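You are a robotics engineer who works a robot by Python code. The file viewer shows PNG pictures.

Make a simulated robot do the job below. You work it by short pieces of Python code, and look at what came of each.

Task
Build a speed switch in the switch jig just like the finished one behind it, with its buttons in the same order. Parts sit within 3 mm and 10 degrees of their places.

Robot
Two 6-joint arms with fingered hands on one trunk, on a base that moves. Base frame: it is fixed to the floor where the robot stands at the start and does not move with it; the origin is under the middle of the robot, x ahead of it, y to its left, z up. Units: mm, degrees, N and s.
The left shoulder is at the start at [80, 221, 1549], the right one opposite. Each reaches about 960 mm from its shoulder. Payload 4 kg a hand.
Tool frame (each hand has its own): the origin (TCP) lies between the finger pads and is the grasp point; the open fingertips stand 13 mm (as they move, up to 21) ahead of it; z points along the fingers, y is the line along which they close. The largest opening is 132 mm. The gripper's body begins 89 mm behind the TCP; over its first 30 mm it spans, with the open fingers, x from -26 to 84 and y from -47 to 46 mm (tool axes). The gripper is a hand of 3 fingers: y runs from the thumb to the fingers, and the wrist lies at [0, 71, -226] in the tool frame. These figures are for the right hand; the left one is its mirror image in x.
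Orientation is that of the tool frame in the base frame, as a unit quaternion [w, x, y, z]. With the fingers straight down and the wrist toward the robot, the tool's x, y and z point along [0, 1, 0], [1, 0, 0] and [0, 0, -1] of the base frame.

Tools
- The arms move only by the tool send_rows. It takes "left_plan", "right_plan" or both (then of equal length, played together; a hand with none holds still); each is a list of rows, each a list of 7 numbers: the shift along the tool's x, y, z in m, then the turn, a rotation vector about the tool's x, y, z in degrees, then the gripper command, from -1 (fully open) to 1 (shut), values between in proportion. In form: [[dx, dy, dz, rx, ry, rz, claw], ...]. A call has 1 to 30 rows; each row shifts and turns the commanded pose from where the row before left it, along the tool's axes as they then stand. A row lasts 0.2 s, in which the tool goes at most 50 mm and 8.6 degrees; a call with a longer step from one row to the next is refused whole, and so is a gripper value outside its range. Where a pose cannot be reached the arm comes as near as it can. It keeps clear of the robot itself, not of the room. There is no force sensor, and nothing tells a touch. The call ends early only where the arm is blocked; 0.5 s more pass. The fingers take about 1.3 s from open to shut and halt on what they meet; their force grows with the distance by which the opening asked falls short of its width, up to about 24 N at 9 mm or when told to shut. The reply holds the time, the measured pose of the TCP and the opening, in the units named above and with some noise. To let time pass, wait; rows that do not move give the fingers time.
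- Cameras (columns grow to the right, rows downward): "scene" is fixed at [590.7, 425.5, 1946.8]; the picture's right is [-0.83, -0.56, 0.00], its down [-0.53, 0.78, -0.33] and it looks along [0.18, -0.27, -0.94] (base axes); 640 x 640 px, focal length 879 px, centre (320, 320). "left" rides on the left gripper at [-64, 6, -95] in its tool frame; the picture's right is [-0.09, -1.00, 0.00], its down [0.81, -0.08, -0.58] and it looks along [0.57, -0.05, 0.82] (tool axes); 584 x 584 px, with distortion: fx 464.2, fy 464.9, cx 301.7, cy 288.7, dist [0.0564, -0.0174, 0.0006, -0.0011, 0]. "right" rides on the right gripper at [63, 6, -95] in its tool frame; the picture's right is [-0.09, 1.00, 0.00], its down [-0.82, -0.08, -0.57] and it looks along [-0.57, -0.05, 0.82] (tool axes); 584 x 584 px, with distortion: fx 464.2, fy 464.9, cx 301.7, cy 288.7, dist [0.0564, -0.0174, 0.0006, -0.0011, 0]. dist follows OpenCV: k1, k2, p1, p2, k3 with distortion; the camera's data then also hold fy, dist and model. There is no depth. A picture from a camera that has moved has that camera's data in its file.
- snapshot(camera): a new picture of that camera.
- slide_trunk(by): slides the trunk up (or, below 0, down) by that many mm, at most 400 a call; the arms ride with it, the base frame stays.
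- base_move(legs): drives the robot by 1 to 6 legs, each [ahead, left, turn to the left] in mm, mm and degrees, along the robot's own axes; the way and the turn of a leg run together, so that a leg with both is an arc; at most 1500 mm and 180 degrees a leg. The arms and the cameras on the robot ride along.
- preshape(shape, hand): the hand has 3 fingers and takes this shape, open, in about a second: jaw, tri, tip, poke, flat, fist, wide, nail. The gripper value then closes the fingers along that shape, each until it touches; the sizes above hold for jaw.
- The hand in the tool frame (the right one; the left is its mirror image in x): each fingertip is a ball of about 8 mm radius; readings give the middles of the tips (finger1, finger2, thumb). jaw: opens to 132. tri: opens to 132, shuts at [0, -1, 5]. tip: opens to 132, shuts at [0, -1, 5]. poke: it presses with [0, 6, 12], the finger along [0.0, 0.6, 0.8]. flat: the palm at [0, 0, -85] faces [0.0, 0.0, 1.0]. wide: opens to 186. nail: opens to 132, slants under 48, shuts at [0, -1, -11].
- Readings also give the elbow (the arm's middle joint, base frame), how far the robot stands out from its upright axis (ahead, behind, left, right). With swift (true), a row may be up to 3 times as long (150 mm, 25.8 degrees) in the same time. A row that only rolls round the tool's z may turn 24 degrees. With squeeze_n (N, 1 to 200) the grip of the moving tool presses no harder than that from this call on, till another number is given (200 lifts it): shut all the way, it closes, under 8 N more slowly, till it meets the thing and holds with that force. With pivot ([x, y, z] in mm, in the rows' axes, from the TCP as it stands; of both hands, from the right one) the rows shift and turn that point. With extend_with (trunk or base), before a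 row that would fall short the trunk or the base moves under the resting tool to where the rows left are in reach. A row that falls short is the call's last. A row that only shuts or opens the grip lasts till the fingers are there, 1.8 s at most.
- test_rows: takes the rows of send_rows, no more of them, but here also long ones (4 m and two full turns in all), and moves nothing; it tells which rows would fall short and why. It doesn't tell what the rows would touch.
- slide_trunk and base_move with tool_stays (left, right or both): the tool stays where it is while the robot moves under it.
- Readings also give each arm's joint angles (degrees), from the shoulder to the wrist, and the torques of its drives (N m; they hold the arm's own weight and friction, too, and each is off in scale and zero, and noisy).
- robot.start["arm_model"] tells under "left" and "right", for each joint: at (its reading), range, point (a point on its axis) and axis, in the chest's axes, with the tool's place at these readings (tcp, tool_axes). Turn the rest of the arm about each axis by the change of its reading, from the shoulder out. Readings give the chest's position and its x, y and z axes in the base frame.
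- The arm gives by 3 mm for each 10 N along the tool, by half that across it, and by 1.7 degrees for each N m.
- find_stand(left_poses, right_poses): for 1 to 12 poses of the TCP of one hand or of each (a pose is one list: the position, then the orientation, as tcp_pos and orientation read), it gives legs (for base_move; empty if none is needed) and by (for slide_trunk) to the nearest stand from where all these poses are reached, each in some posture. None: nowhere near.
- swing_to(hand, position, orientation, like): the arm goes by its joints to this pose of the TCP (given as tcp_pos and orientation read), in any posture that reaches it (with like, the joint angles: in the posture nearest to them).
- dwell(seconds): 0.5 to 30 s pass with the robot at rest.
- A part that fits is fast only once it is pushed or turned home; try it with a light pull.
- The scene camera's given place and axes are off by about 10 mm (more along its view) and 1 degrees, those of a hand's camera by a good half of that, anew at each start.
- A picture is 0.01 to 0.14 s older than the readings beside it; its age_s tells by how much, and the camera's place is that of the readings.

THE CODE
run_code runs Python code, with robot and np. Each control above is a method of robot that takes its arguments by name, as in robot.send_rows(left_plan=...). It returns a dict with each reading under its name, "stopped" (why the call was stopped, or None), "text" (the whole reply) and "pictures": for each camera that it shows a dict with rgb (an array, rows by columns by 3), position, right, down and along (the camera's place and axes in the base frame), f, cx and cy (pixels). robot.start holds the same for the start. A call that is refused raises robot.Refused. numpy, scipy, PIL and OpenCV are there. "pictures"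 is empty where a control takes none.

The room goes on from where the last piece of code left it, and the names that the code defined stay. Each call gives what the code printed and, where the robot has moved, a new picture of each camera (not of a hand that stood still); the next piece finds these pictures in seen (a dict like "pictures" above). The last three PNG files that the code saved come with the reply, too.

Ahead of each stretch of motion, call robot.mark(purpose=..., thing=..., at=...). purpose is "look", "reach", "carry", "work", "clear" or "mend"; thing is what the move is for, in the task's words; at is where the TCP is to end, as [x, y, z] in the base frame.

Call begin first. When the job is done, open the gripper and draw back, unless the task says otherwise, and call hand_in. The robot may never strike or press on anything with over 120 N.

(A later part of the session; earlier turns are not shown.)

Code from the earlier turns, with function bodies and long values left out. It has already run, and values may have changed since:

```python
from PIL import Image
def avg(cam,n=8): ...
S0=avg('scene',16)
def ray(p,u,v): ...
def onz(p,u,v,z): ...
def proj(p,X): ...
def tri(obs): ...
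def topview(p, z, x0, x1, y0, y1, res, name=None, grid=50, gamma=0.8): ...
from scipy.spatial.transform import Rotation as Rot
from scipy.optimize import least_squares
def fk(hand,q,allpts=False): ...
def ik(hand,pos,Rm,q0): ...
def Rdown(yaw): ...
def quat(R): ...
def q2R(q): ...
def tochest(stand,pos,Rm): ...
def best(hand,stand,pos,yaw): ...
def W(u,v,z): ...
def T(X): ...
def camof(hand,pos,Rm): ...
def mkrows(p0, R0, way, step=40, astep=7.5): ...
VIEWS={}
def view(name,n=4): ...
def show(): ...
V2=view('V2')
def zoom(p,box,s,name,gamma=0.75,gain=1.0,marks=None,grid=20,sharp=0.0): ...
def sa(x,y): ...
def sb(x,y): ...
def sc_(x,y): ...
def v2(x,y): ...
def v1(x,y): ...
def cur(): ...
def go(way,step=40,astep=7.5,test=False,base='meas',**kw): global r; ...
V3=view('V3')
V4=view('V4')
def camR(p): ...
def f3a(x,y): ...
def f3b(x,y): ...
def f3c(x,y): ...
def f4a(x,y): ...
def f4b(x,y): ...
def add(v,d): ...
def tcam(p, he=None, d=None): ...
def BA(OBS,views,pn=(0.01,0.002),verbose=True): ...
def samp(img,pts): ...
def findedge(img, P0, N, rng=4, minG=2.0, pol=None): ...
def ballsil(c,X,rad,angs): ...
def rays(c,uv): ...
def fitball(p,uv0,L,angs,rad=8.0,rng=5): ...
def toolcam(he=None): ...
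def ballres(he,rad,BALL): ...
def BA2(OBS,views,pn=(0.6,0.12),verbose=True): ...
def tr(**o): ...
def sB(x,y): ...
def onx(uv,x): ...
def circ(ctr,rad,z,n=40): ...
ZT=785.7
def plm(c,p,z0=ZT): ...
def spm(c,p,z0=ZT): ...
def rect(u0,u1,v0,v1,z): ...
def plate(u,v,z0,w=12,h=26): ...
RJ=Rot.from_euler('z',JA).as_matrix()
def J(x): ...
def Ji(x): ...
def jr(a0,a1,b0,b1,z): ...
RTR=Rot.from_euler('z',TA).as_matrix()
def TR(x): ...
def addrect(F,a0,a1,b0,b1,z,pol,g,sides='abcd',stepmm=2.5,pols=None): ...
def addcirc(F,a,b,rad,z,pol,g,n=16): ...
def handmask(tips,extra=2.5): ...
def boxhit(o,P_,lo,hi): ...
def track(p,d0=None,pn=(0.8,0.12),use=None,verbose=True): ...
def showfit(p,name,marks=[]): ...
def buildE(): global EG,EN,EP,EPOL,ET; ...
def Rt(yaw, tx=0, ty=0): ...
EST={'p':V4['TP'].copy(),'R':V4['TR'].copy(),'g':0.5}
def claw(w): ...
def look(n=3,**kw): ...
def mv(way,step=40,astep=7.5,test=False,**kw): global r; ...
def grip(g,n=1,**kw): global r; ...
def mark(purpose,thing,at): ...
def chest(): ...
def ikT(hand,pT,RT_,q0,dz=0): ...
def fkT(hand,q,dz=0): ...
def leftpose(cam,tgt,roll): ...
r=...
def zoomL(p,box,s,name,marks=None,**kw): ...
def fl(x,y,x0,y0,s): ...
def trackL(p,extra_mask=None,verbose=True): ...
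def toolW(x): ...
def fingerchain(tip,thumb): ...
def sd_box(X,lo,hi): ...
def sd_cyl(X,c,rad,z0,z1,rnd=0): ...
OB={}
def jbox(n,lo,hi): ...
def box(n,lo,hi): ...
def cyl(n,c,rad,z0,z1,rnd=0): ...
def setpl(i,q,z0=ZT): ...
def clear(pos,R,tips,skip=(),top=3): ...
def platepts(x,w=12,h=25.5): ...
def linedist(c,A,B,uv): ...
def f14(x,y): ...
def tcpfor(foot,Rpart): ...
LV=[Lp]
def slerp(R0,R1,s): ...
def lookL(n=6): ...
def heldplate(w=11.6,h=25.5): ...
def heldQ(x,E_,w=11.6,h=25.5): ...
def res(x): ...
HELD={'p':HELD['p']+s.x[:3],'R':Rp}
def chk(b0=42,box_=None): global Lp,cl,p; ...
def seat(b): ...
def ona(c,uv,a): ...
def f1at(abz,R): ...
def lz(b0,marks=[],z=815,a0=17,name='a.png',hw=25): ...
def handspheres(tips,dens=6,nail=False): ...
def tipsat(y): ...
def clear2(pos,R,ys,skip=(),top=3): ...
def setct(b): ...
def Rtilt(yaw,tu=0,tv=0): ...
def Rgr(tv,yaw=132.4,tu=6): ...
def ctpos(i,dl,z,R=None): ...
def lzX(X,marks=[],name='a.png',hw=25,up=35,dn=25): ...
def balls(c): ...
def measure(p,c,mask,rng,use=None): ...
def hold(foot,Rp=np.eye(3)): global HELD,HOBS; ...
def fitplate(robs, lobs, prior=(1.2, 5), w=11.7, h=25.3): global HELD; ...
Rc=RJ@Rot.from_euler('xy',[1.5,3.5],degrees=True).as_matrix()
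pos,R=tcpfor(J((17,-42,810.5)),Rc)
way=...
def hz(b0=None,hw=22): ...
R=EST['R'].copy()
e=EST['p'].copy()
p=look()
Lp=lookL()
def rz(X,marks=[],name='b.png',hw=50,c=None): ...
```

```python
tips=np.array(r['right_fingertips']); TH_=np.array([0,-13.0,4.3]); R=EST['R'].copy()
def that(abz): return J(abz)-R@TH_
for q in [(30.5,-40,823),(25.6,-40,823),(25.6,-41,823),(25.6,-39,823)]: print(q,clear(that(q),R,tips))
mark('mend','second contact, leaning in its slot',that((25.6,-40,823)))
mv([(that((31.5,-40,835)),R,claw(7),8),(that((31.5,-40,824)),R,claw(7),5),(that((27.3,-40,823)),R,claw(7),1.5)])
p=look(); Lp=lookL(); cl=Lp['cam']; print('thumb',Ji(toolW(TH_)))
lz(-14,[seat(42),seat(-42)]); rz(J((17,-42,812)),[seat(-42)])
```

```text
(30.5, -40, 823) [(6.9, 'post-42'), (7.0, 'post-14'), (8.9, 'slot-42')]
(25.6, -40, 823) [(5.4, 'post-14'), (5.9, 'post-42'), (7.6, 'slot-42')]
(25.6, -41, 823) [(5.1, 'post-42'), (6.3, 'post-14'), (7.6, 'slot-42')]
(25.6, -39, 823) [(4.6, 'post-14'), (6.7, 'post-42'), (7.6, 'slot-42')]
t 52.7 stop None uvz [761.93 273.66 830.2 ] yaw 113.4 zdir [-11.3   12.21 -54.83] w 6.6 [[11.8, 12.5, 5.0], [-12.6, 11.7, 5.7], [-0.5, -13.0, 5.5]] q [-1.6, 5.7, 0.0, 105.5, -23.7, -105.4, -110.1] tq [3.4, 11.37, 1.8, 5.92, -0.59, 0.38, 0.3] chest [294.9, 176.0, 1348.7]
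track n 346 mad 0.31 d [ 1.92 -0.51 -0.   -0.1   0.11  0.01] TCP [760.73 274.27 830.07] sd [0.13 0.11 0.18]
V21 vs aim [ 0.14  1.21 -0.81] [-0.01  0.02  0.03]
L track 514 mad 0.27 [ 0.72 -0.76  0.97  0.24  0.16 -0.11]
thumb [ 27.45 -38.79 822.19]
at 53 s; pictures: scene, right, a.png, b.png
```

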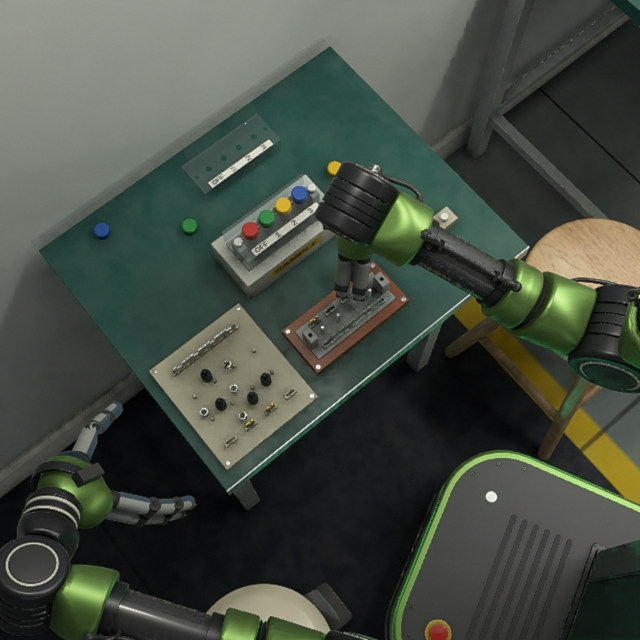

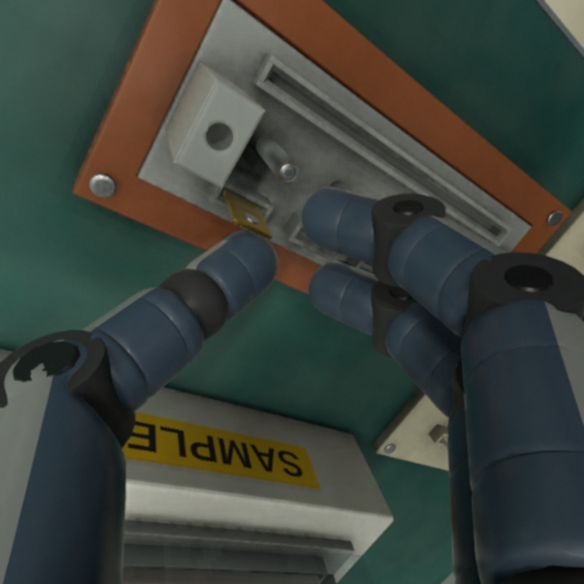

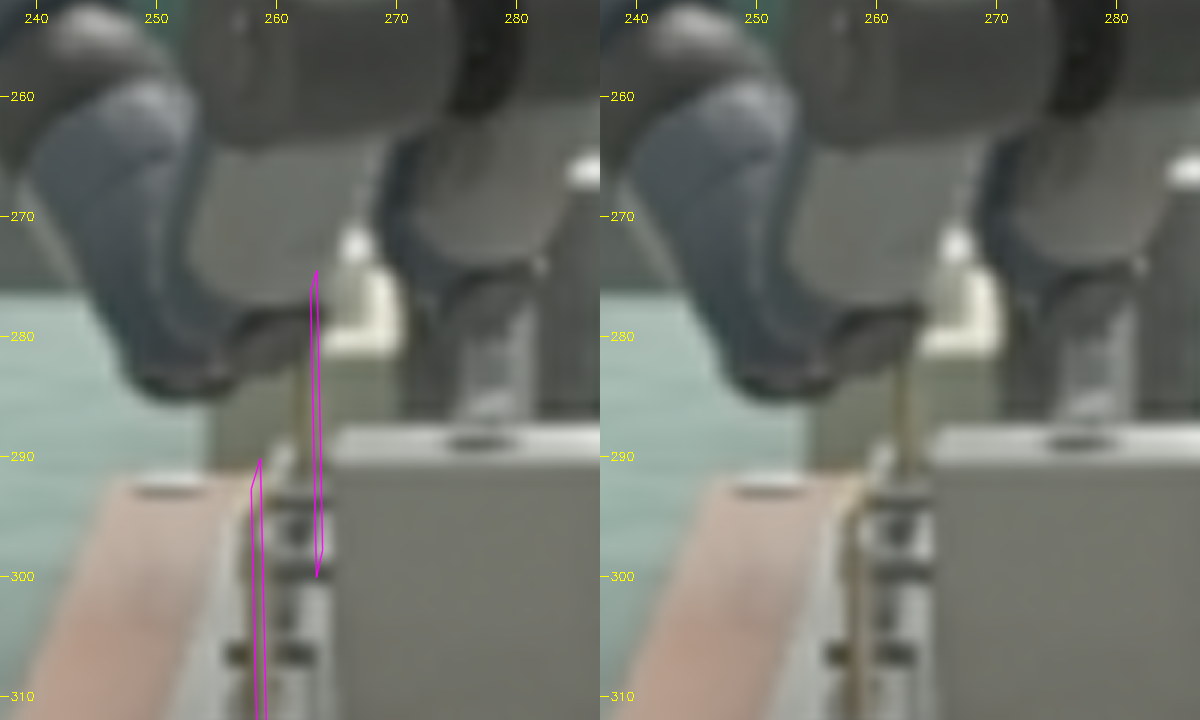

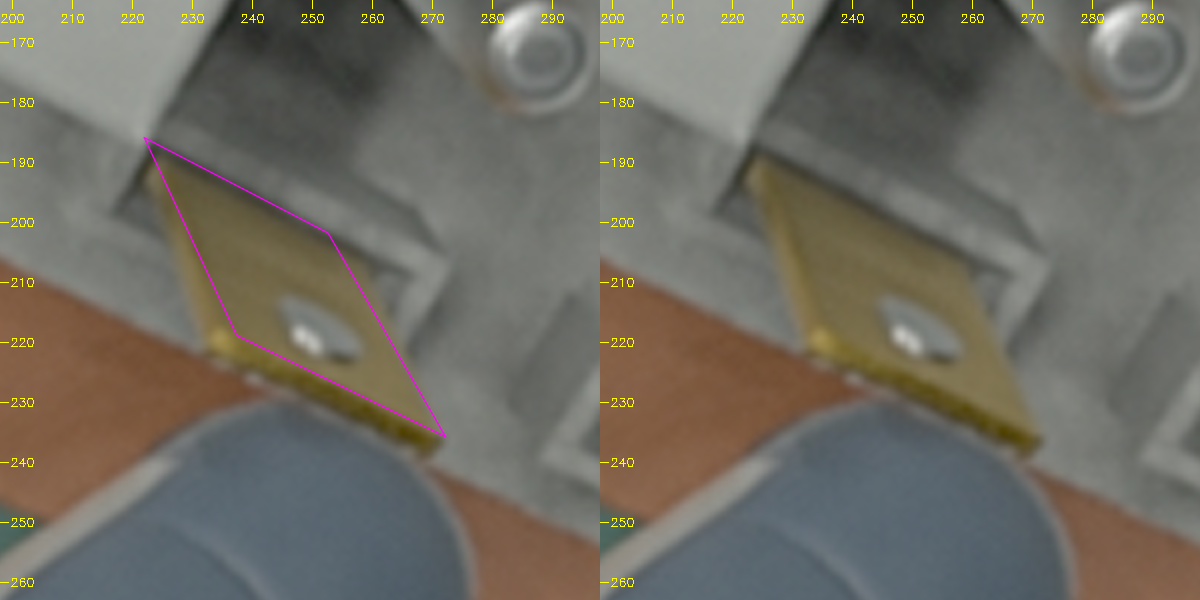

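```python
setct(-42); OB.pop('ct3'); OB.pop('tslot9',None)
L0=LV[0]['cam']
def z4(x,y): return (30+x/8,190+y/8)
def lc(x,y): return fl(x,y,0,300,3)
c4=V4['cam']; c3=V3['cam']
print('top right end',tri([(c4,*z4(184,318)),(c3,*f3c(228,378)),(L0,*lc(455,120))]))
print('tooth0 end',tri([(c4,*z4(222,420)),(c3,*f3c(234,402))]))
print('tooth1',tri([(c4,*z4(288,545)),(c3,*f3c(247,446))]),tri([(c4,*z4(420,835)),(c3,*f3c(275,530))]))
print('left end',tri([(c3,*f3c(367,799)),(L0,*lc(277,313))]))
def onu(c,uv,u): o,d=ray(c,*uv); return o+d*(u-o[0])/d[0]
for q in [(184,318),(222,420),(288,545),(420,835),(288,368),(333,482),(478,785)]: print(onu(c4,z4(*q),821.6))
print('tray slot',onz(c4,*z4(376,107),ZT),onz(c4,*z4(237,119),ZT),onz(L0,*lc(253,436),ZT),onz(L0,*lc(301,435),ZT))
zoomL(L0,(70,330,180,455),9,'a.png',grid=10,gamma=0.7)
zoom(VIEWS['V20'],(100,470,400,584),4,'b.png',gamma=0.5,sharp=1);
```

```text
top right end (array([825.91, 433.57, 805.48]), [0.3711985457969571, 0.48913477002313155, 0.4370741855810414])
tooth0 end (array([826.13, 439.29, 805.27]), [0.24736953726557243, 0.2473695372654775])
tooth1 (array([825.32, 446.75, 806.58]), [0.15758813874981706, 0.15758813874963815]) (array([825.97, 467.34, 805.24]), [0.027607537315750927, 0.027607537315692324])
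left end (array([824.85, 536.68, 805.72]), [0.137697531429038, 0.1376975314293253])
[821.6  429.89 812.33]
[821.6  435.45 813.04]
[821.6  443.48 812.32]
[821.6  462.63 812.29]
[821.6  436.52 805.55]
[821.6  443.31 806.03]
[821.6  464.37 804.96]
tray slot [822.15 430.52 785.7 ] [830.09 430.56 785.7 ] [829.11 539.63 785.7 ] [821.39 539.49 785.7 ]
at 53 s; pictures: a.png, b.png
```

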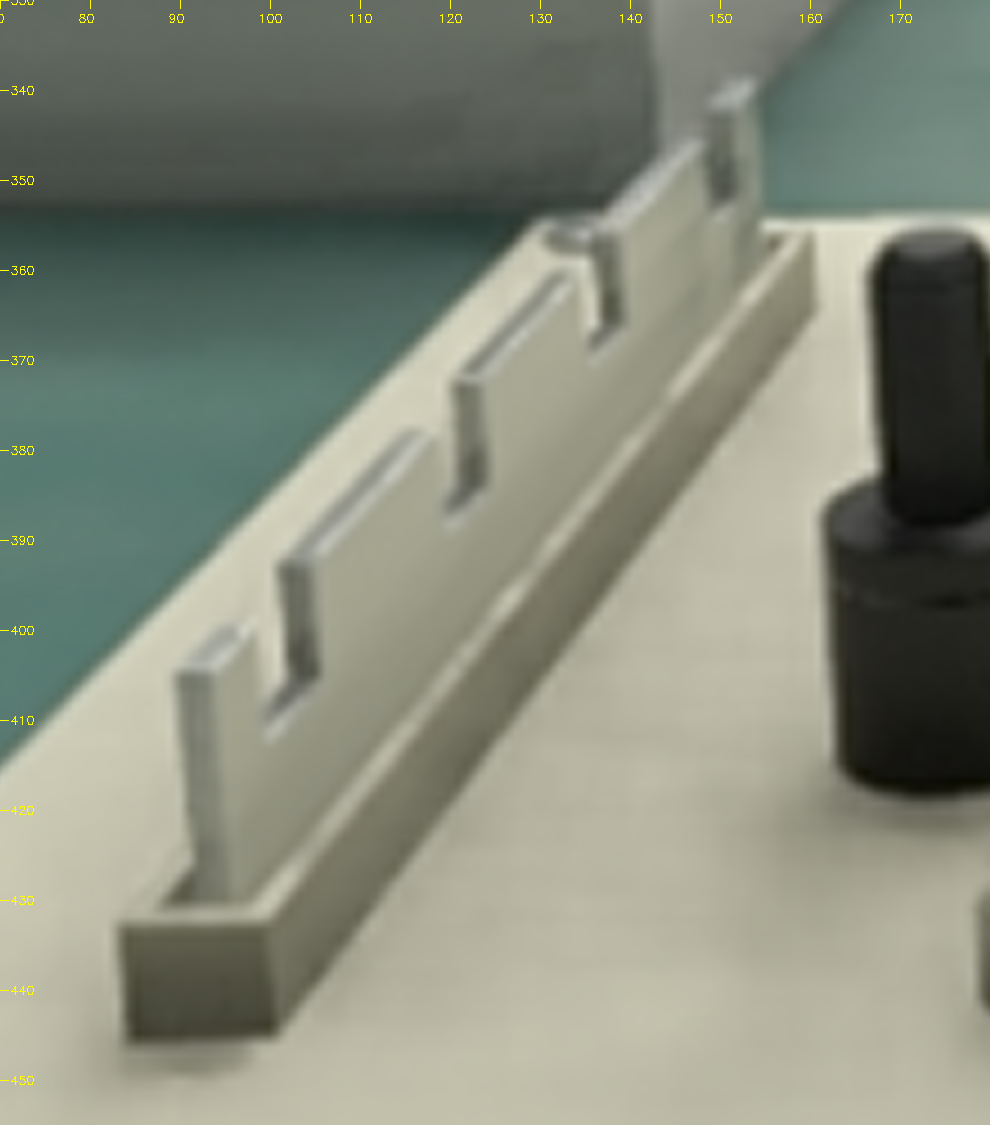

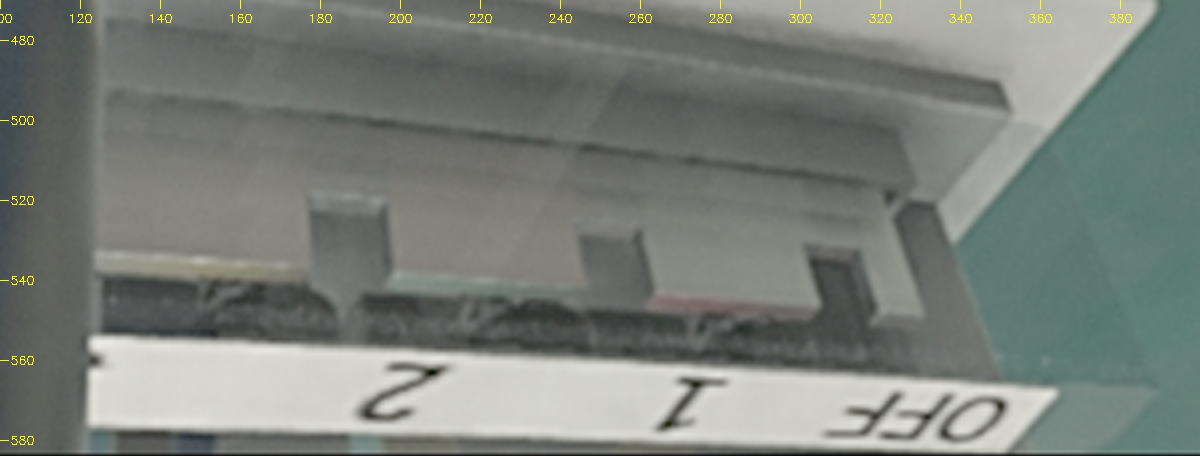

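```python
CS=tcam(S0); c2=V2['cam']
def sA(x,y): return (200+x/7-.43,160+y/7-.43)
print('plinth FL',tri([(CS,*sA(342,885)),(c2,322,401),(L0,583-139.7,583-294.4)]))
print('plinth FR',tri([(CS,*sA(1000,385)),(c2,245,238.4),(L0,583-184,583-263.3)]))
print('plinth BR',tri([(CS,*sA(737,101)),(c2,135.6,273.4)]))
print('red top',tri([(CS,*sA(352,487)),(c2,252.5,435.5),(L0,583-100,583-217)]))
print('blue top',tri([(CS,*sA(695,233)),(c2,202.5,355.5),(L0,583-134,583-213)]))
print('pinR top',tri([(CS,*sA(779,193)),(c2,189.8,323)]),'pinL',tri([(CS,*sA(268,572)),(L0,583-91,583-230)]))
box('plinth',(845,222,770),(925,388,838)); box('sample',(855,232,830),(915,378,893))
def barbox(): box('bar',(824.2,433,780),(826.6,537.2,805.7))
BARC=np.array([825.4,485.1,ZT]); 
PB=np.array([0,-0.4,4.4]); RB=Rtilt(180.42,4)
bp=lambda z: BARC+RTR@np.array([0,-28,z-ZT])-RB@PB
print(clear2(bp(801.3),RB,(8,14),top=5))
e=EST['p'].copy()
mark('reach','latch bar',bp(801.3))
way=[(e+[2,0,5],EST['R'],claw(7),6),(e+[4,4,28],EST['R'],claw(8),14),((800,420,856),RB,claw(12),30),(bp(838),RB,claw(12),25),(bp(817),RB,claw(12),8)]
mv(way)
p=look(); Lp=lookL(); cl=Lp['cam']
def barline():
    pts=[(-52,0),(-52,20)]
    for b in (-42,-14,14,42): pts+=[(b-4,20),(b-4,13),(b+4,13),(b+4,20)]
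    pts+=[(52,20),(52,0),(-52,0)]
    return np.array([[0,b,z] for b,z in pts],float)
showfit(p,'a.png',[proj(p['cam'],barline()@RTR.T+BARC)])
lzX(bp(810),[barline()@RTR.T+BARC]+balls(cl),name='b.png',hw=60,up=60,dn=90)
```

```text
plinth FL (array([847.35, 388.78, 829.36]), [0.33783948184986257, 0.32635333833294927, 0.2982566320609613])
plinth FR (array([849.46, 220.4 , 829.51]), [0.19170004493780338, 0.7015000629234746, 0.8579184934886742])
plinth BR (array([932.16, 221.31, 829.73]), [0.5910997335237405, 0.591099733523913])
red top (array([889.71, 346.78, 886.64]), [0.658700304519962, 1.1693563629261303, 1.0391103295229964])
blue top (array([889.44, 262.77, 887.38]), [1.2299717382142552, 1.048172243904035, 0.9145341913048326])
pinR top (array([890.9 , 242.48, 876.5 ]), [0.29993301349784823, 0.2999330134980403]) pinL (array([889.27, 368.82, 878.3 ]), [0.07577803247565526, 0.07577803247544161])
[(5.1, 'tray'), (7.5, 'sp2'), (17.9, 'peg11'), (19.8, 'peg10'), (25.2, 'plb3')]
t 56.1 stop None uvz [825.87 457.7  822.7 ] yaw 164.1 zdir [ -3.73  -0.23 -57.18] w 10.3 [[11.1, 13.7, 5.1], [-11.9, 13.7, 5.8], [0.2, -15.2, 5.1]] q [-18.8, 22.4, 0.0, 80.2, -25.4, -76.2, -135.2] tq [2.87, 15.44, 1.57, 6.7, -0.68, 0.62, 0.21] chest [294.8, 176.3, 1349.7]
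track n 151 mad 0.12 d [ 0.13 -0.26  0.6   0.03  0.02 -0.01] TCP [823.42 456.64 822.47] sd [0.28 0.22 0.35]
V22 vs aim [-2.09 -0.46  1.05] [-0.07 -0.23  0.11]
L track 507 mad 0.27 [ 0.72 -0.79  1.01  0.26  0.16 -0.1 ]
at 56 s; pictures: scene, right, a.png, b.png
```

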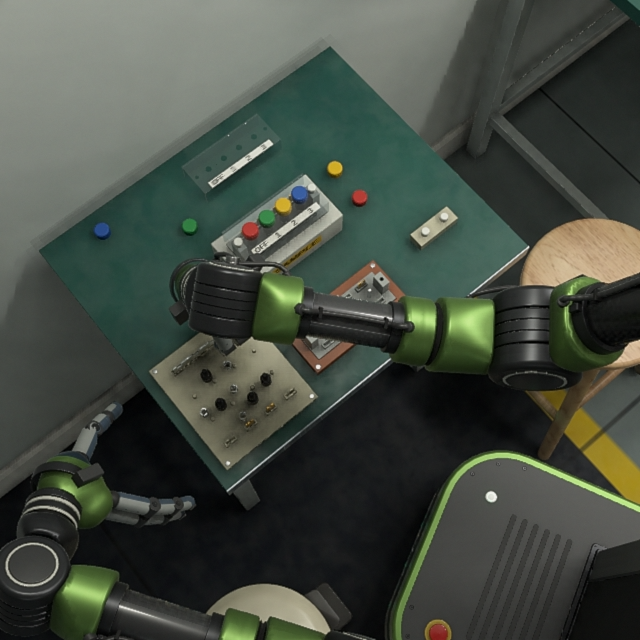

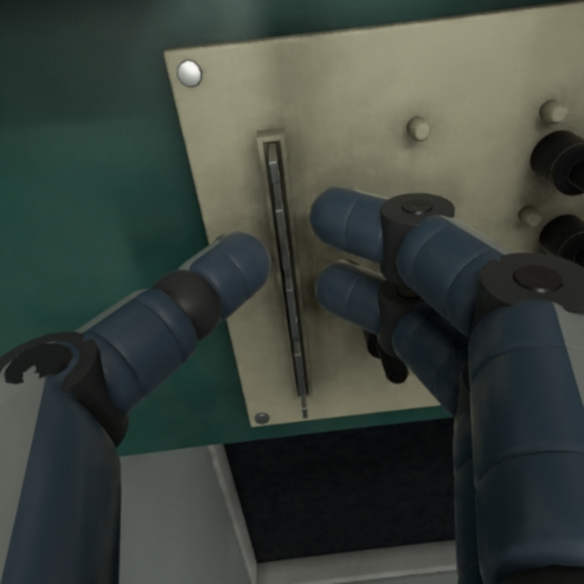

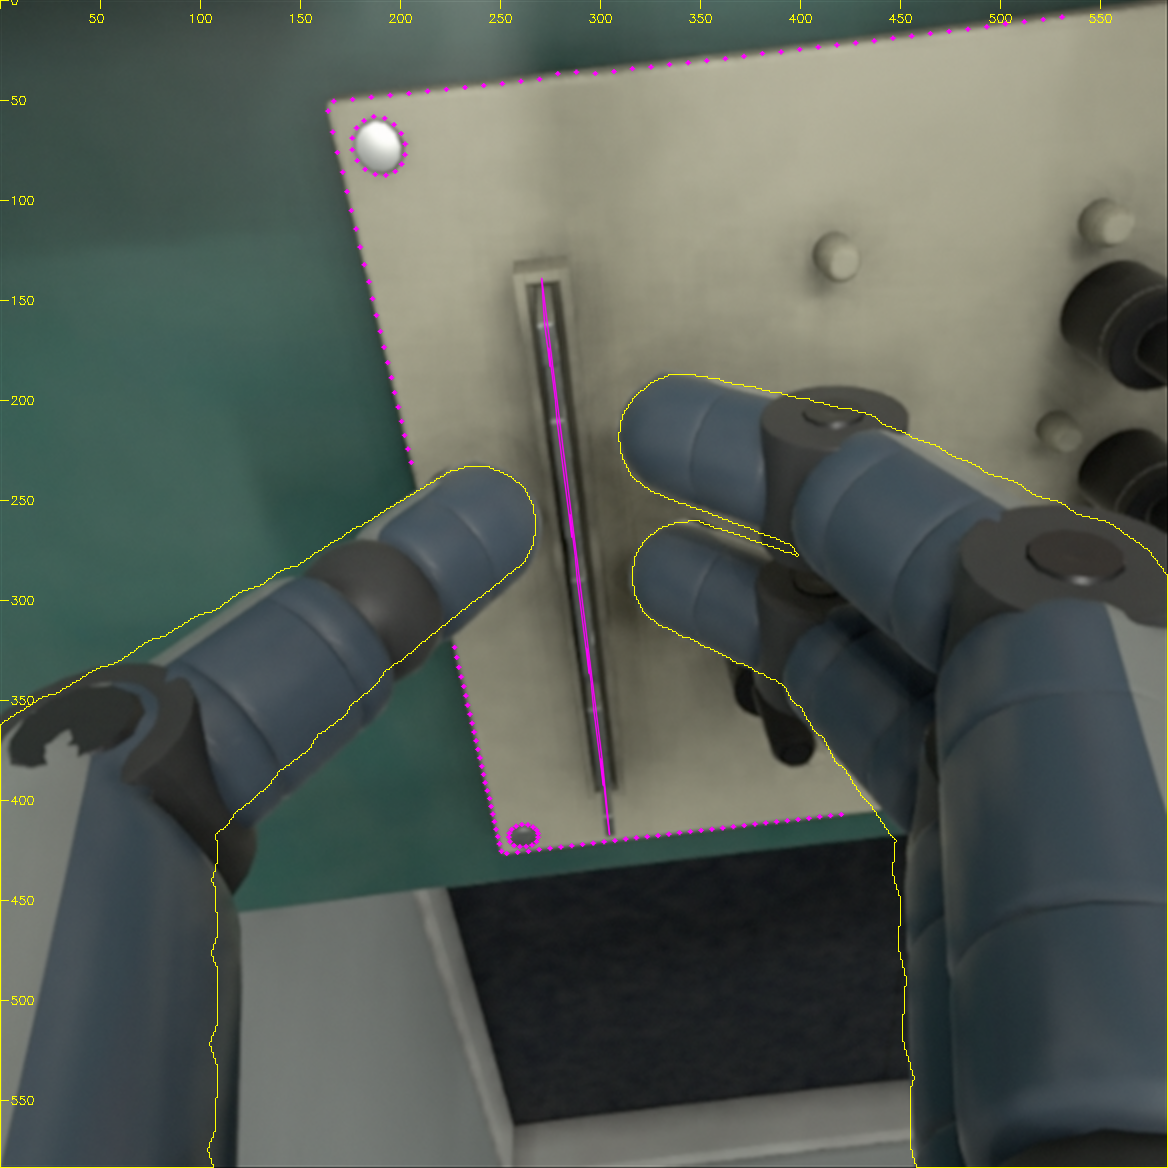

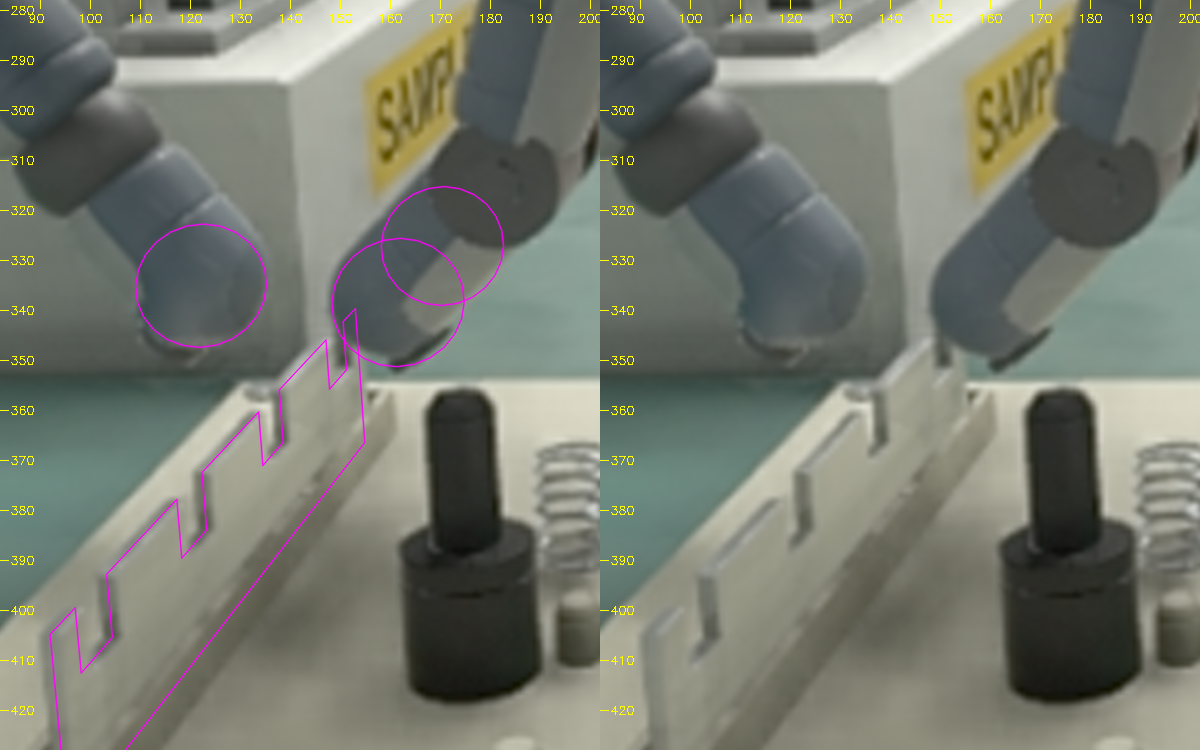

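```python
mv([(bp(809)-[0.5,0,0],RB,claw(12),6),(bp(801.3)-[0.5,0,0],RB,claw(12),4)])
grip(1,squeeze_n=12)
p=look(); print('pinch',toolW(PB))
hold(BARC,RTR)
def held(pts): return (np.asarray(pts,float)@HELD['R'].T+HELD['p'])@EST['R'].T+EST['p']
zoom(p,(230,130,370,450),4,'a.png',sharp=1,gamma=0.6,marks=[proj(p['cam'],held(barline()))]);
```

```text
t 57.4 stop None uvz [826.46 457.14 805.7 ] yaw 164.1 zdir [ -4.13   0.21 -57.15] w 10.3 [[11.1, 13.7, 5.1], [-11.9, 13.7, 5.8], [0.2, -15.2, 5.1]] q [-18.6, 22.5, 0.0, 77.4, -25.1, -73.8, -134.2] tq [2.65, 16.08, 1.25, 5.03, -0.73, 0.65, 0.3] chest [294.6, 176.3, 1349.7]
t 58.4 stop None uvz [826.43 457.24 805.7 ] yaw 164.1 zdir [ -4.13   0.21 -57.15] w 0.0 [[12.2, 6.6, 4.7], [-12.8, 7.6, 5.8], [0.1, -7.3, 2.6]] q [-18.6, 22.5, 0.0, 77.4, -25.1, -73.8, -134.2] tq [3.01, 16.58, 2.4, 5.64, -0.6, 0.55, 0.2] chest [294.6, 176.3, 1349.7]
track n 147 mad 0.12 d [-1.23  0.92 -0.18  0.04  0.06  0.01] TCP [824.55 457.42 805.66] sd [0.25 0.18 0.35]
V23 vs aim [-0.46  0.32 -0.05] [0.18 0.23 0.1 ]
pinch [824.63 457.43 801.25]
at 58 s; pictures: scene, right, a.png
```

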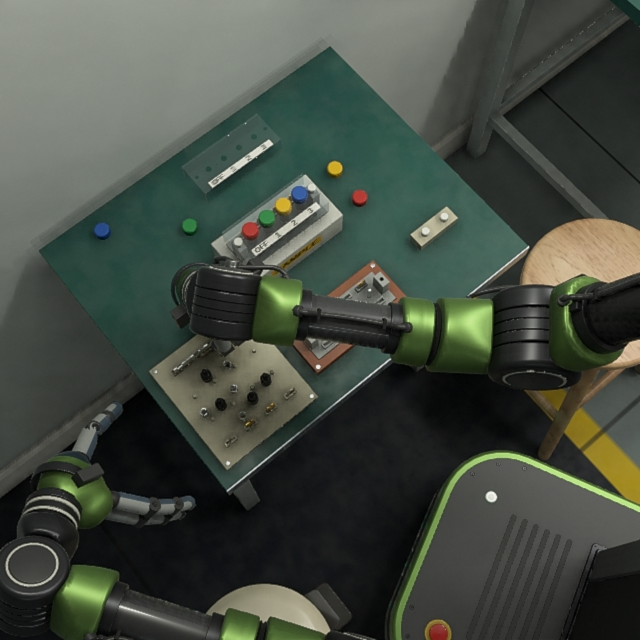

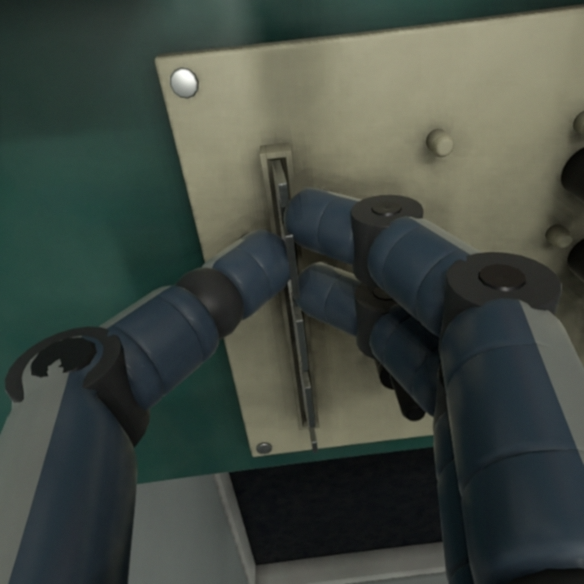

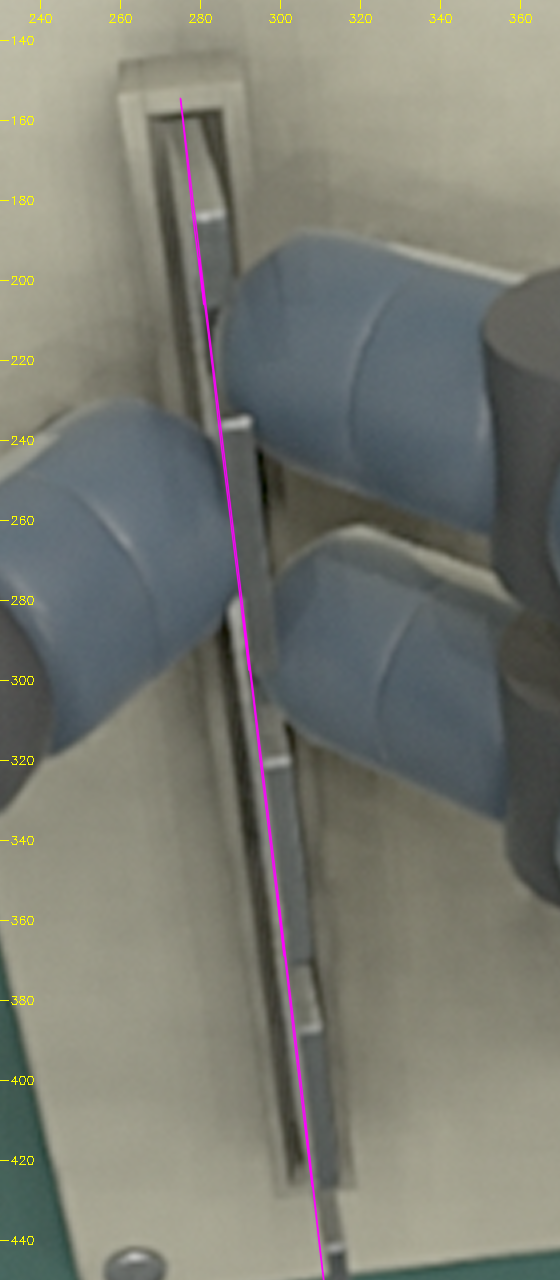

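```python
e=EST['p'].copy(); R=EST['R'].copy()
mark('carry','latch bar to the long slot',J((-17,-28,816)))
mv([(e+[0,0.4,10],R,1,5),(e+[0,0.4,52],R,1,16)])
p=look(); Lp=lookL(); cl=Lp['cam']
zoomL(Lp,(70,265,170,365),10,'a.png',grid=10,gamma=0.7,marks=[proj(cl,held(barline()))])
zoom(p,(250,130,350,470),4,'b.png',sharp=1,gamma=0.6,marks=[proj(p['cam'],held(barline()))]);
```

```text
t 60.1 stop None uvz [826.13 458.61 857.5 ] yaw 164.2 zdir [ -4.1    0.04 -57.15] w 0.0 [[12.1, 6.8, 4.4], [-12.8, 7.6, 5.8], [0.1, -7.3, 2.6]] q [-18.6, 23.7, 0.0, 84.1, -24.4, -81.0, -137.6] tq [2.67, 18.13, 1.5, 6.33, -0.69, 0.45, 0.27] chest [294.7, 176.3, 1349.7]
track n 115 mad 0.14 d [-0.58  0.64 -0.34  0.02  0.06  0.05] TCP [825.55 458.65 857.09] sd [0.35 0.29 0.36]
V24 vs aim [ 1.    0.83 -0.58] [-0.01 -0.03 -0.02]
L track 516 mad 0.24 [ 0.82 -0.85  1.11  0.25  0.18 -0.12]
at 60 s; pictures: scene, right, a.png, b.png
```

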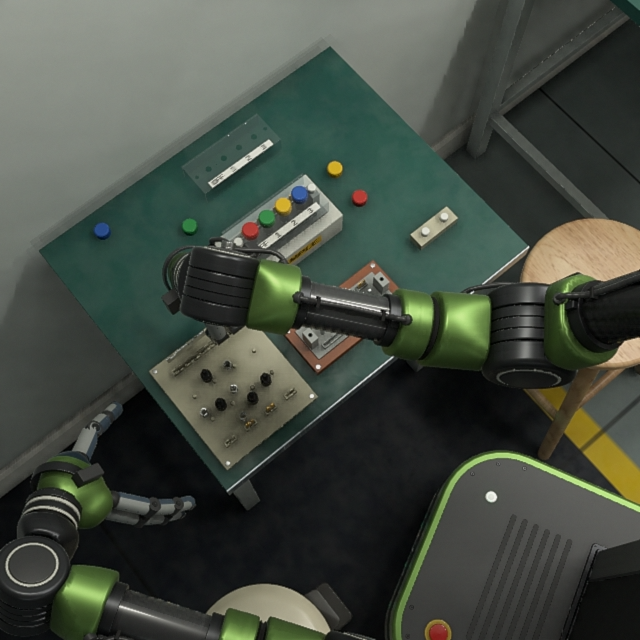

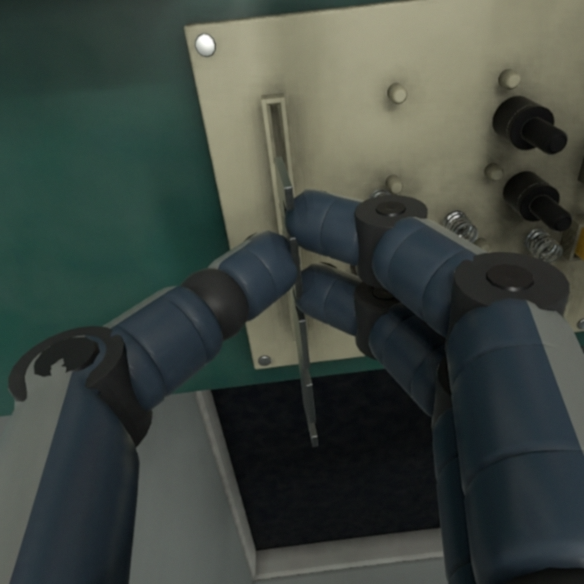

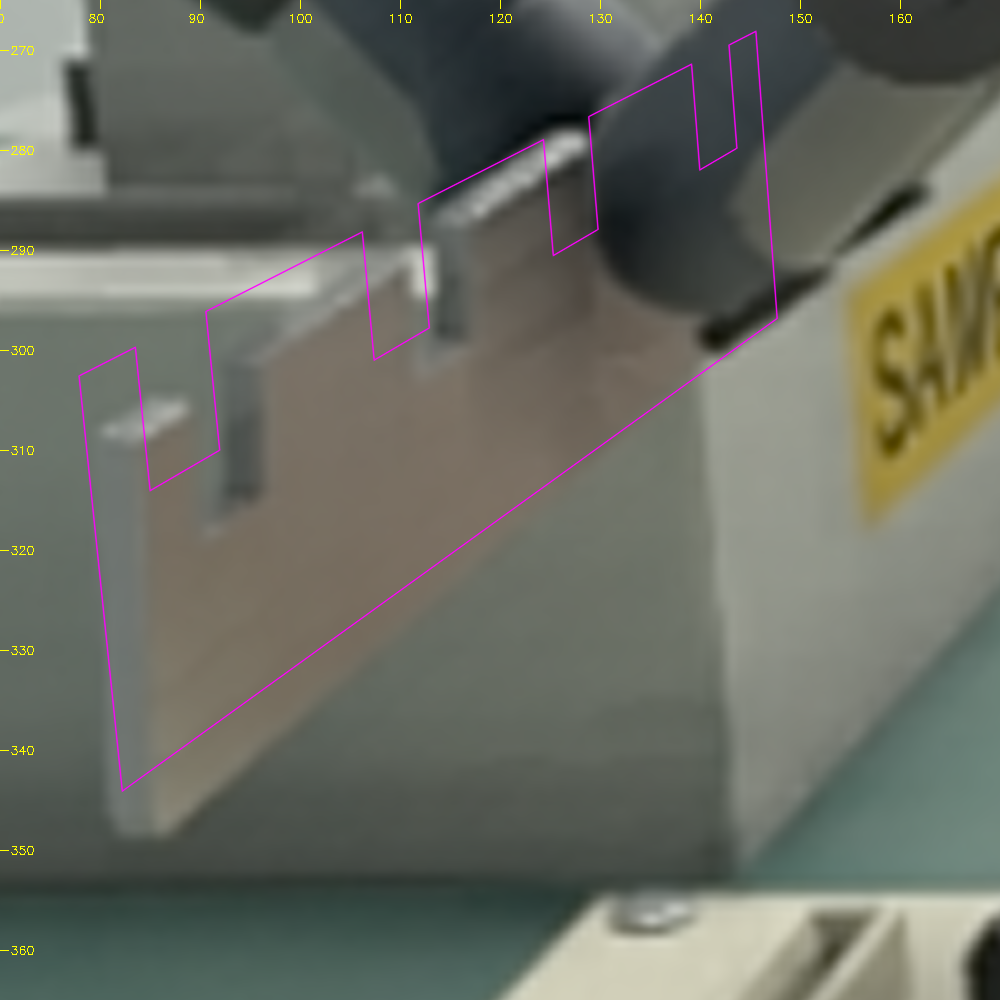

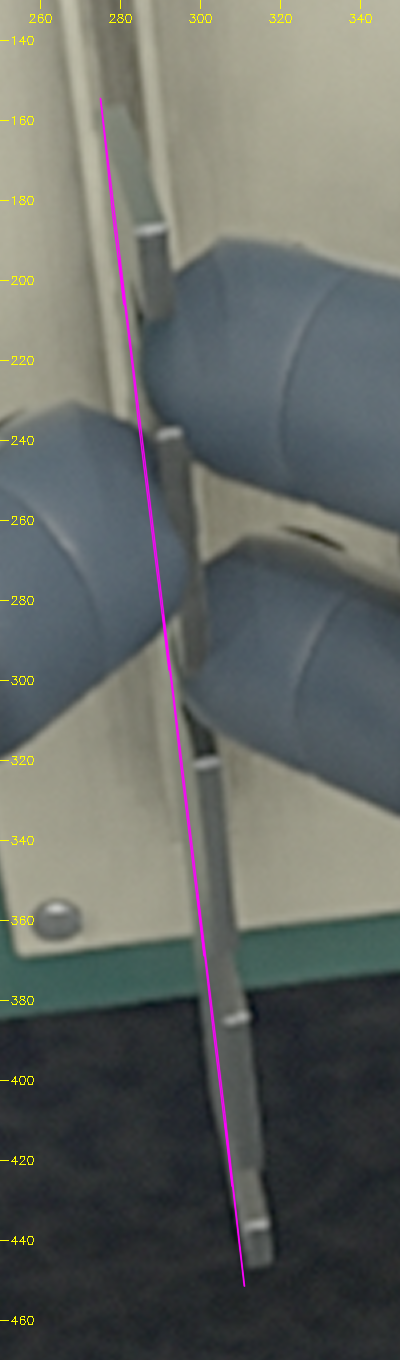

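```python
def fitheld(robs,lobs,piv,prior=(1.5,5)):
    global HELD
    tcm=toolcam(); piv=np.array(piv,float)
    def one(c,F,a,uv,sg):
        if np.ndim(a)==1: return (proj(c,F(a))-uv)/sg
        return [linedist(c,F(a[0]),F(a[1]),uv)/sg]
    def res(x):
        Rp=HELD['R']@Rot.from_rotvec(np.radians(x[3:6])).as_matrix()
        o=HELD['p']+HELD['R']@piv+x[:3]-Rp@piv
        Ft=lambda a:o+Rp@np.array(a,float)
        out=[one(tcm,Ft,a,np.array(uv),0.6) for a,uv in robs]
        for L_,a,uv in lobs: out.append(one(L_['cam'],lambda a:L_['EST']['p']+L_['EST']['R']@Ft(a),a,583-np.array(uv),0.6))
        res.o,res.R=o,Rp
        return np.concatenate(out+[x[:3]/prior[0],x[3:]/prior[1]])
    s=least_squares(res,np.zeros(6)); print('fit',s.x,s.fun.round(1)); res(s.x)
    HELD={'p':res.o,'R':res.R}
fitheld([((0,-52,0),(278.5,155.8)),((0,-52,20),(287.5,187.5)),((0,-38,20),(292.3,238.3)),((0,-10,20),(301.8,320.5)),((0,18,20),(308.8,384.8)),((0,46,20),(314.5,436)),((0,52,20),(315,446.5))],
        [(Lp,(0,52,20),(82.2,308.3)),(Lp,(0,52,0),(83.8,348.4)),(Lp,(0,10,20),(115,286.8))],(0,-28,15.5))
print(held([(0,-52,0),(0,52,0),(0,-52,20),(0,52,20)]))
pos,R=tcpfor(J((-17,0,808.5)),RJ); print(pos,clear(pos-[0,0,12],R,r['right_fingertips']),ikT('right',pos+[0,0,35],R,r['right_joint angles']))
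way=[((775,410,864),slerp(EST['R'],R,0.5),1),((pos[0]+1,pos[1]+14,862),R,1),((pos[0],pos[1]+1,850),R,1,15),(pos+[0,0,8],R,1,10),(pos,R,1,4)]
mv(way,step=32)
p=look(); Lp=lookL(); cl=Lp['cam']
def barchk():
    print(Ji(held([(0,-52,0),(0,52,0),(0,-52,20),(0,52,20)])))
    lzX(J((-17,20,812)),[held(barline()),jr(-19.4,-14.6,-53.4,53.4,803.7)],hw=22,up=35,dn=25)
    mk=[proj(p['cam'],m) for m in (held(barline()),jr(-19.4,-14.6,-53.4,53.4,803.7))]
    Image.fromarray(np.hstack([zoom(p,(240,110,360,470),3.6,None,sharp=1,gamma=0.6,marks=m) for m in (mk,None)])).save('b.png')
barchk()
```

```text
fit [-0.48  1.78 -0.64 -2.29 -3.46 -0.07] [-0.3  0.1 -0.4 -0.2  0.9 -0.  -0.1  0.1 -0.2 -0.2 -0.4  0.6  0.5 -0.5  0.7  0.6 -0.6 -0.6  0.1 -0.1 -0.3  1.2 -0.4 -0.5 -0.7 -0. ]
[[825.93 434.2  838.9 ]
 [825.45 538.12 834.73]
 [824.71 435.   858.84]
 [824.23 538.91 854.67]]
[724.21 275.79 827.64] [(0.2, 'barslot'), (2.4, 'post-42'), (3.2, 'jct-42')] (array([  -5.92,   -3.38,    0.  ,  120.52,  -14.48,  -87.86, -150.9 ]), np.float64(4.4499147414025097e-13))
t 63.3 stop None uvz [724.74 275.01 828.8 ] yaw 164.3 zdir [ -7.36   2.18 -56.78] w 0.0 [[12.1, 6.8, 4.4], [-11.8, 5.8, 5.3], [-0.5, -7.2, 4.3]] q [-5.8, -5.5, 0.0, 117.1, -14.9, -82.3, -149.5] tq [3.49, 6.99, 1.88, 6.01, -0.52, 0.7, 0.07] chest [293.9, 174.6, 1349.4]
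track n 510 mad 0.40 d [-0.52 -0.78  0.37 -0.03 -0.09 -0.02] TCP [724.3  273.92 828.82] sd [0.16 0.07 0.14]
V25 vs aim [ 0.09 -1.87  1.18] [-0.33 -0.2  -0.18]
L track 517 mad 0.26 [ 0.91 -0.73  1.01  0.25  0.19 -0.11]
[[-16.93 -53.98 809.81]
 [-16.61  50.02 809.21]
 [-17.   -53.86 829.81]
 [-16.68  50.14 829.21]]
at 63 s; pictures: scene, right, a.png, b.png
```

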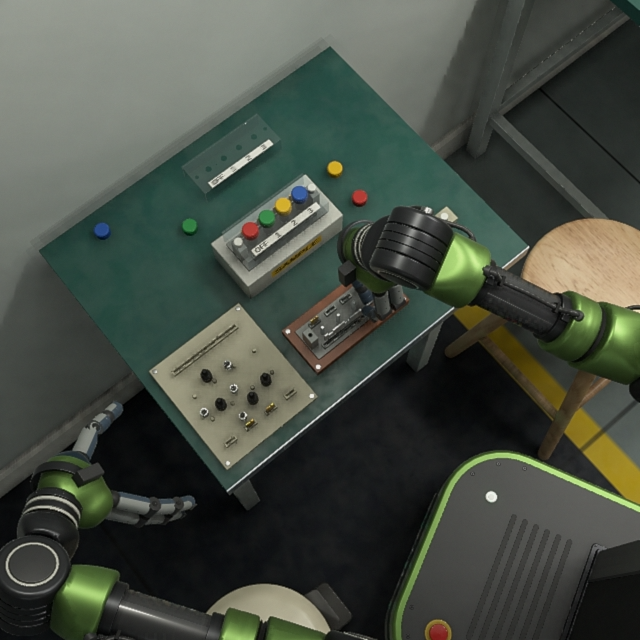

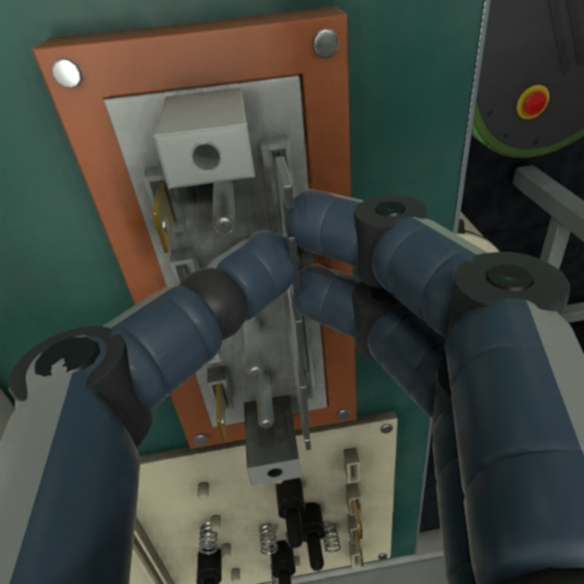

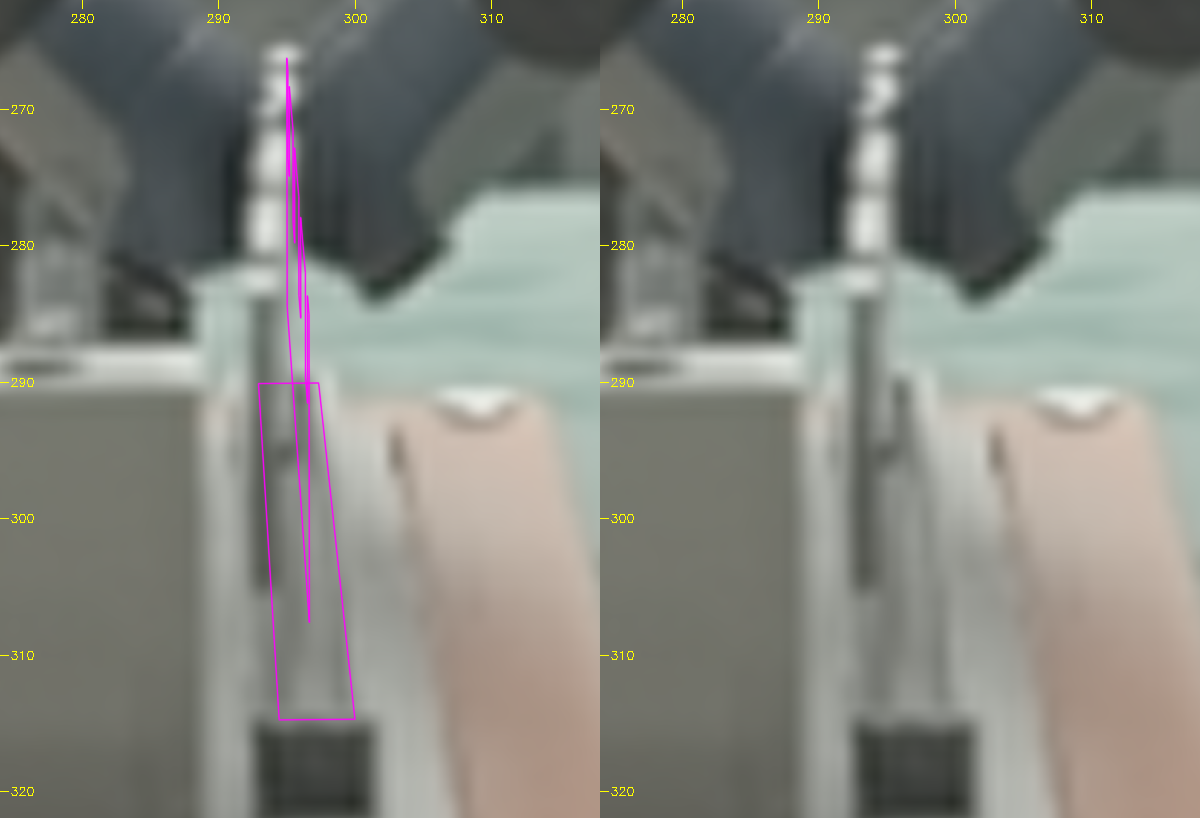

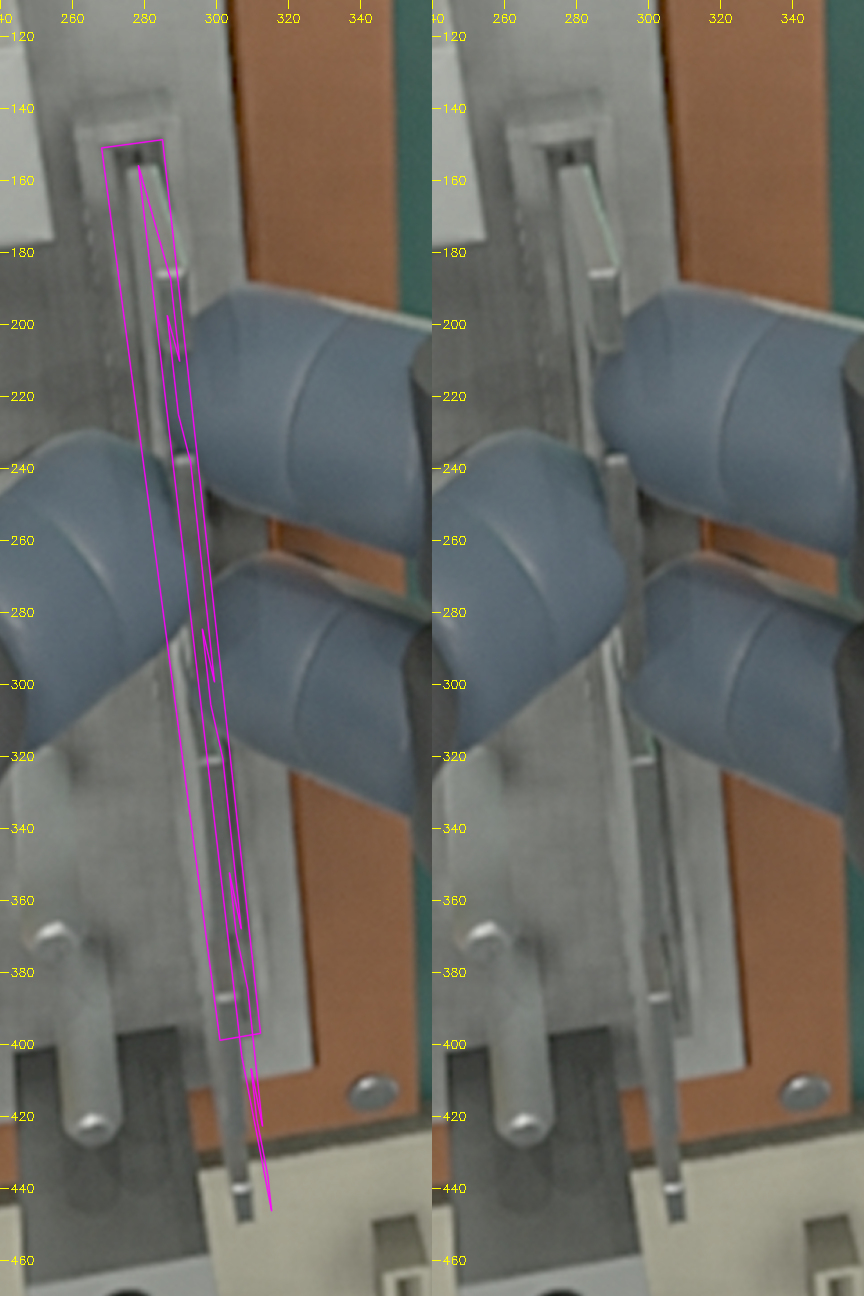

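```python
BP=[(0,-52,0),(0,-52,20),(0,-38,20),(0,-10,20),(0,18,20),(0,46,20),(0,52,20)]
fitheld(list(zip(BP,[(279.7,156.4),(287.5,185.8),(291.4,237.8),(298.6,321.1),(303.1,386.9),(306.9,440),(308,449.2)])),[(Lp,(0,52,20),(293.3,282.8)),(Lp,(0,52,0),(293.3,305.2))],(0,-28,15.5))
print(Ji(held([(0,-52,0),(0,52,0),(0,-52,20),(0,52,20)])))
pos,R=tcpfor(J((-17,0.3,805.3)),RJ); print(pos-EST['p'],np.degrees(Rot.from_matrix(R@EST['R'].T).as_rotvec()))
mv([(pos+[0,0,2],R,1,1.5),(pos,R,1,1.5)])
p=look(); Lp=lookL(); cl=Lp['cam']; barchk()
```

```text
fit [ 0.21 -0.5  -0.27  0.78  0.64 -1.68] [-0.3 -1.4  0.2  0.4  0.4 -0.3 -0.8  0.5  0.1  0.1  0.5 -0.  -0.   1.5  0.2 -1.2 -0.4 -1.6  0.1 -0.3 -0.2  0.2  0.1 -0.3]
[[-17.28 -53.96 809.68]
 [-13.9   49.98 810.49]
 [-17.13 -54.12 829.68]
 [-13.75  49.82 830.49]]
[-0.66  2.44 -4.56] [-0.45 -0.44  1.86]
t 64.7 stop None uvz [724.41 278.25 823.6 ] yaw 165.8 zdir [ -7.37   1.5  -56.8 ] w 0.0 [[12.1, 6.8, 4.4], [-11.8, 5.8, 5.3], [-0.5, -7.2, 4.3]] q [-6.5, -5.5, 0.0, 116.2, -14.9, -81.1, -150.3] tq [3.05, 7.18, 1.51, 5.77, -0.39, 0.84, 0.13] chest [293.9, 174.7, 1349.4]
track n 485 mad 0.40 d [-1.21  0.46  0.09  0.11  0.03 -0.03] TCP [723.98 277.5  823.71] sd [0.15 0.07 0.13]
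V26 vs aim [ 0.35  1.14 -0.55] [ 0.02  0.12 -0.31]
L track 502 mad 0.23 [ 0.97 -0.64  0.98  0.24  0.2  -0.12]
[[-16.82 -50.55 804.75]
 [-16.25  53.45 804.78]
 [-16.77 -50.56 824.75]
 [-16.2   53.44 824.78]]
at 65 s; pictures: scene, right, a.png, b.png
```

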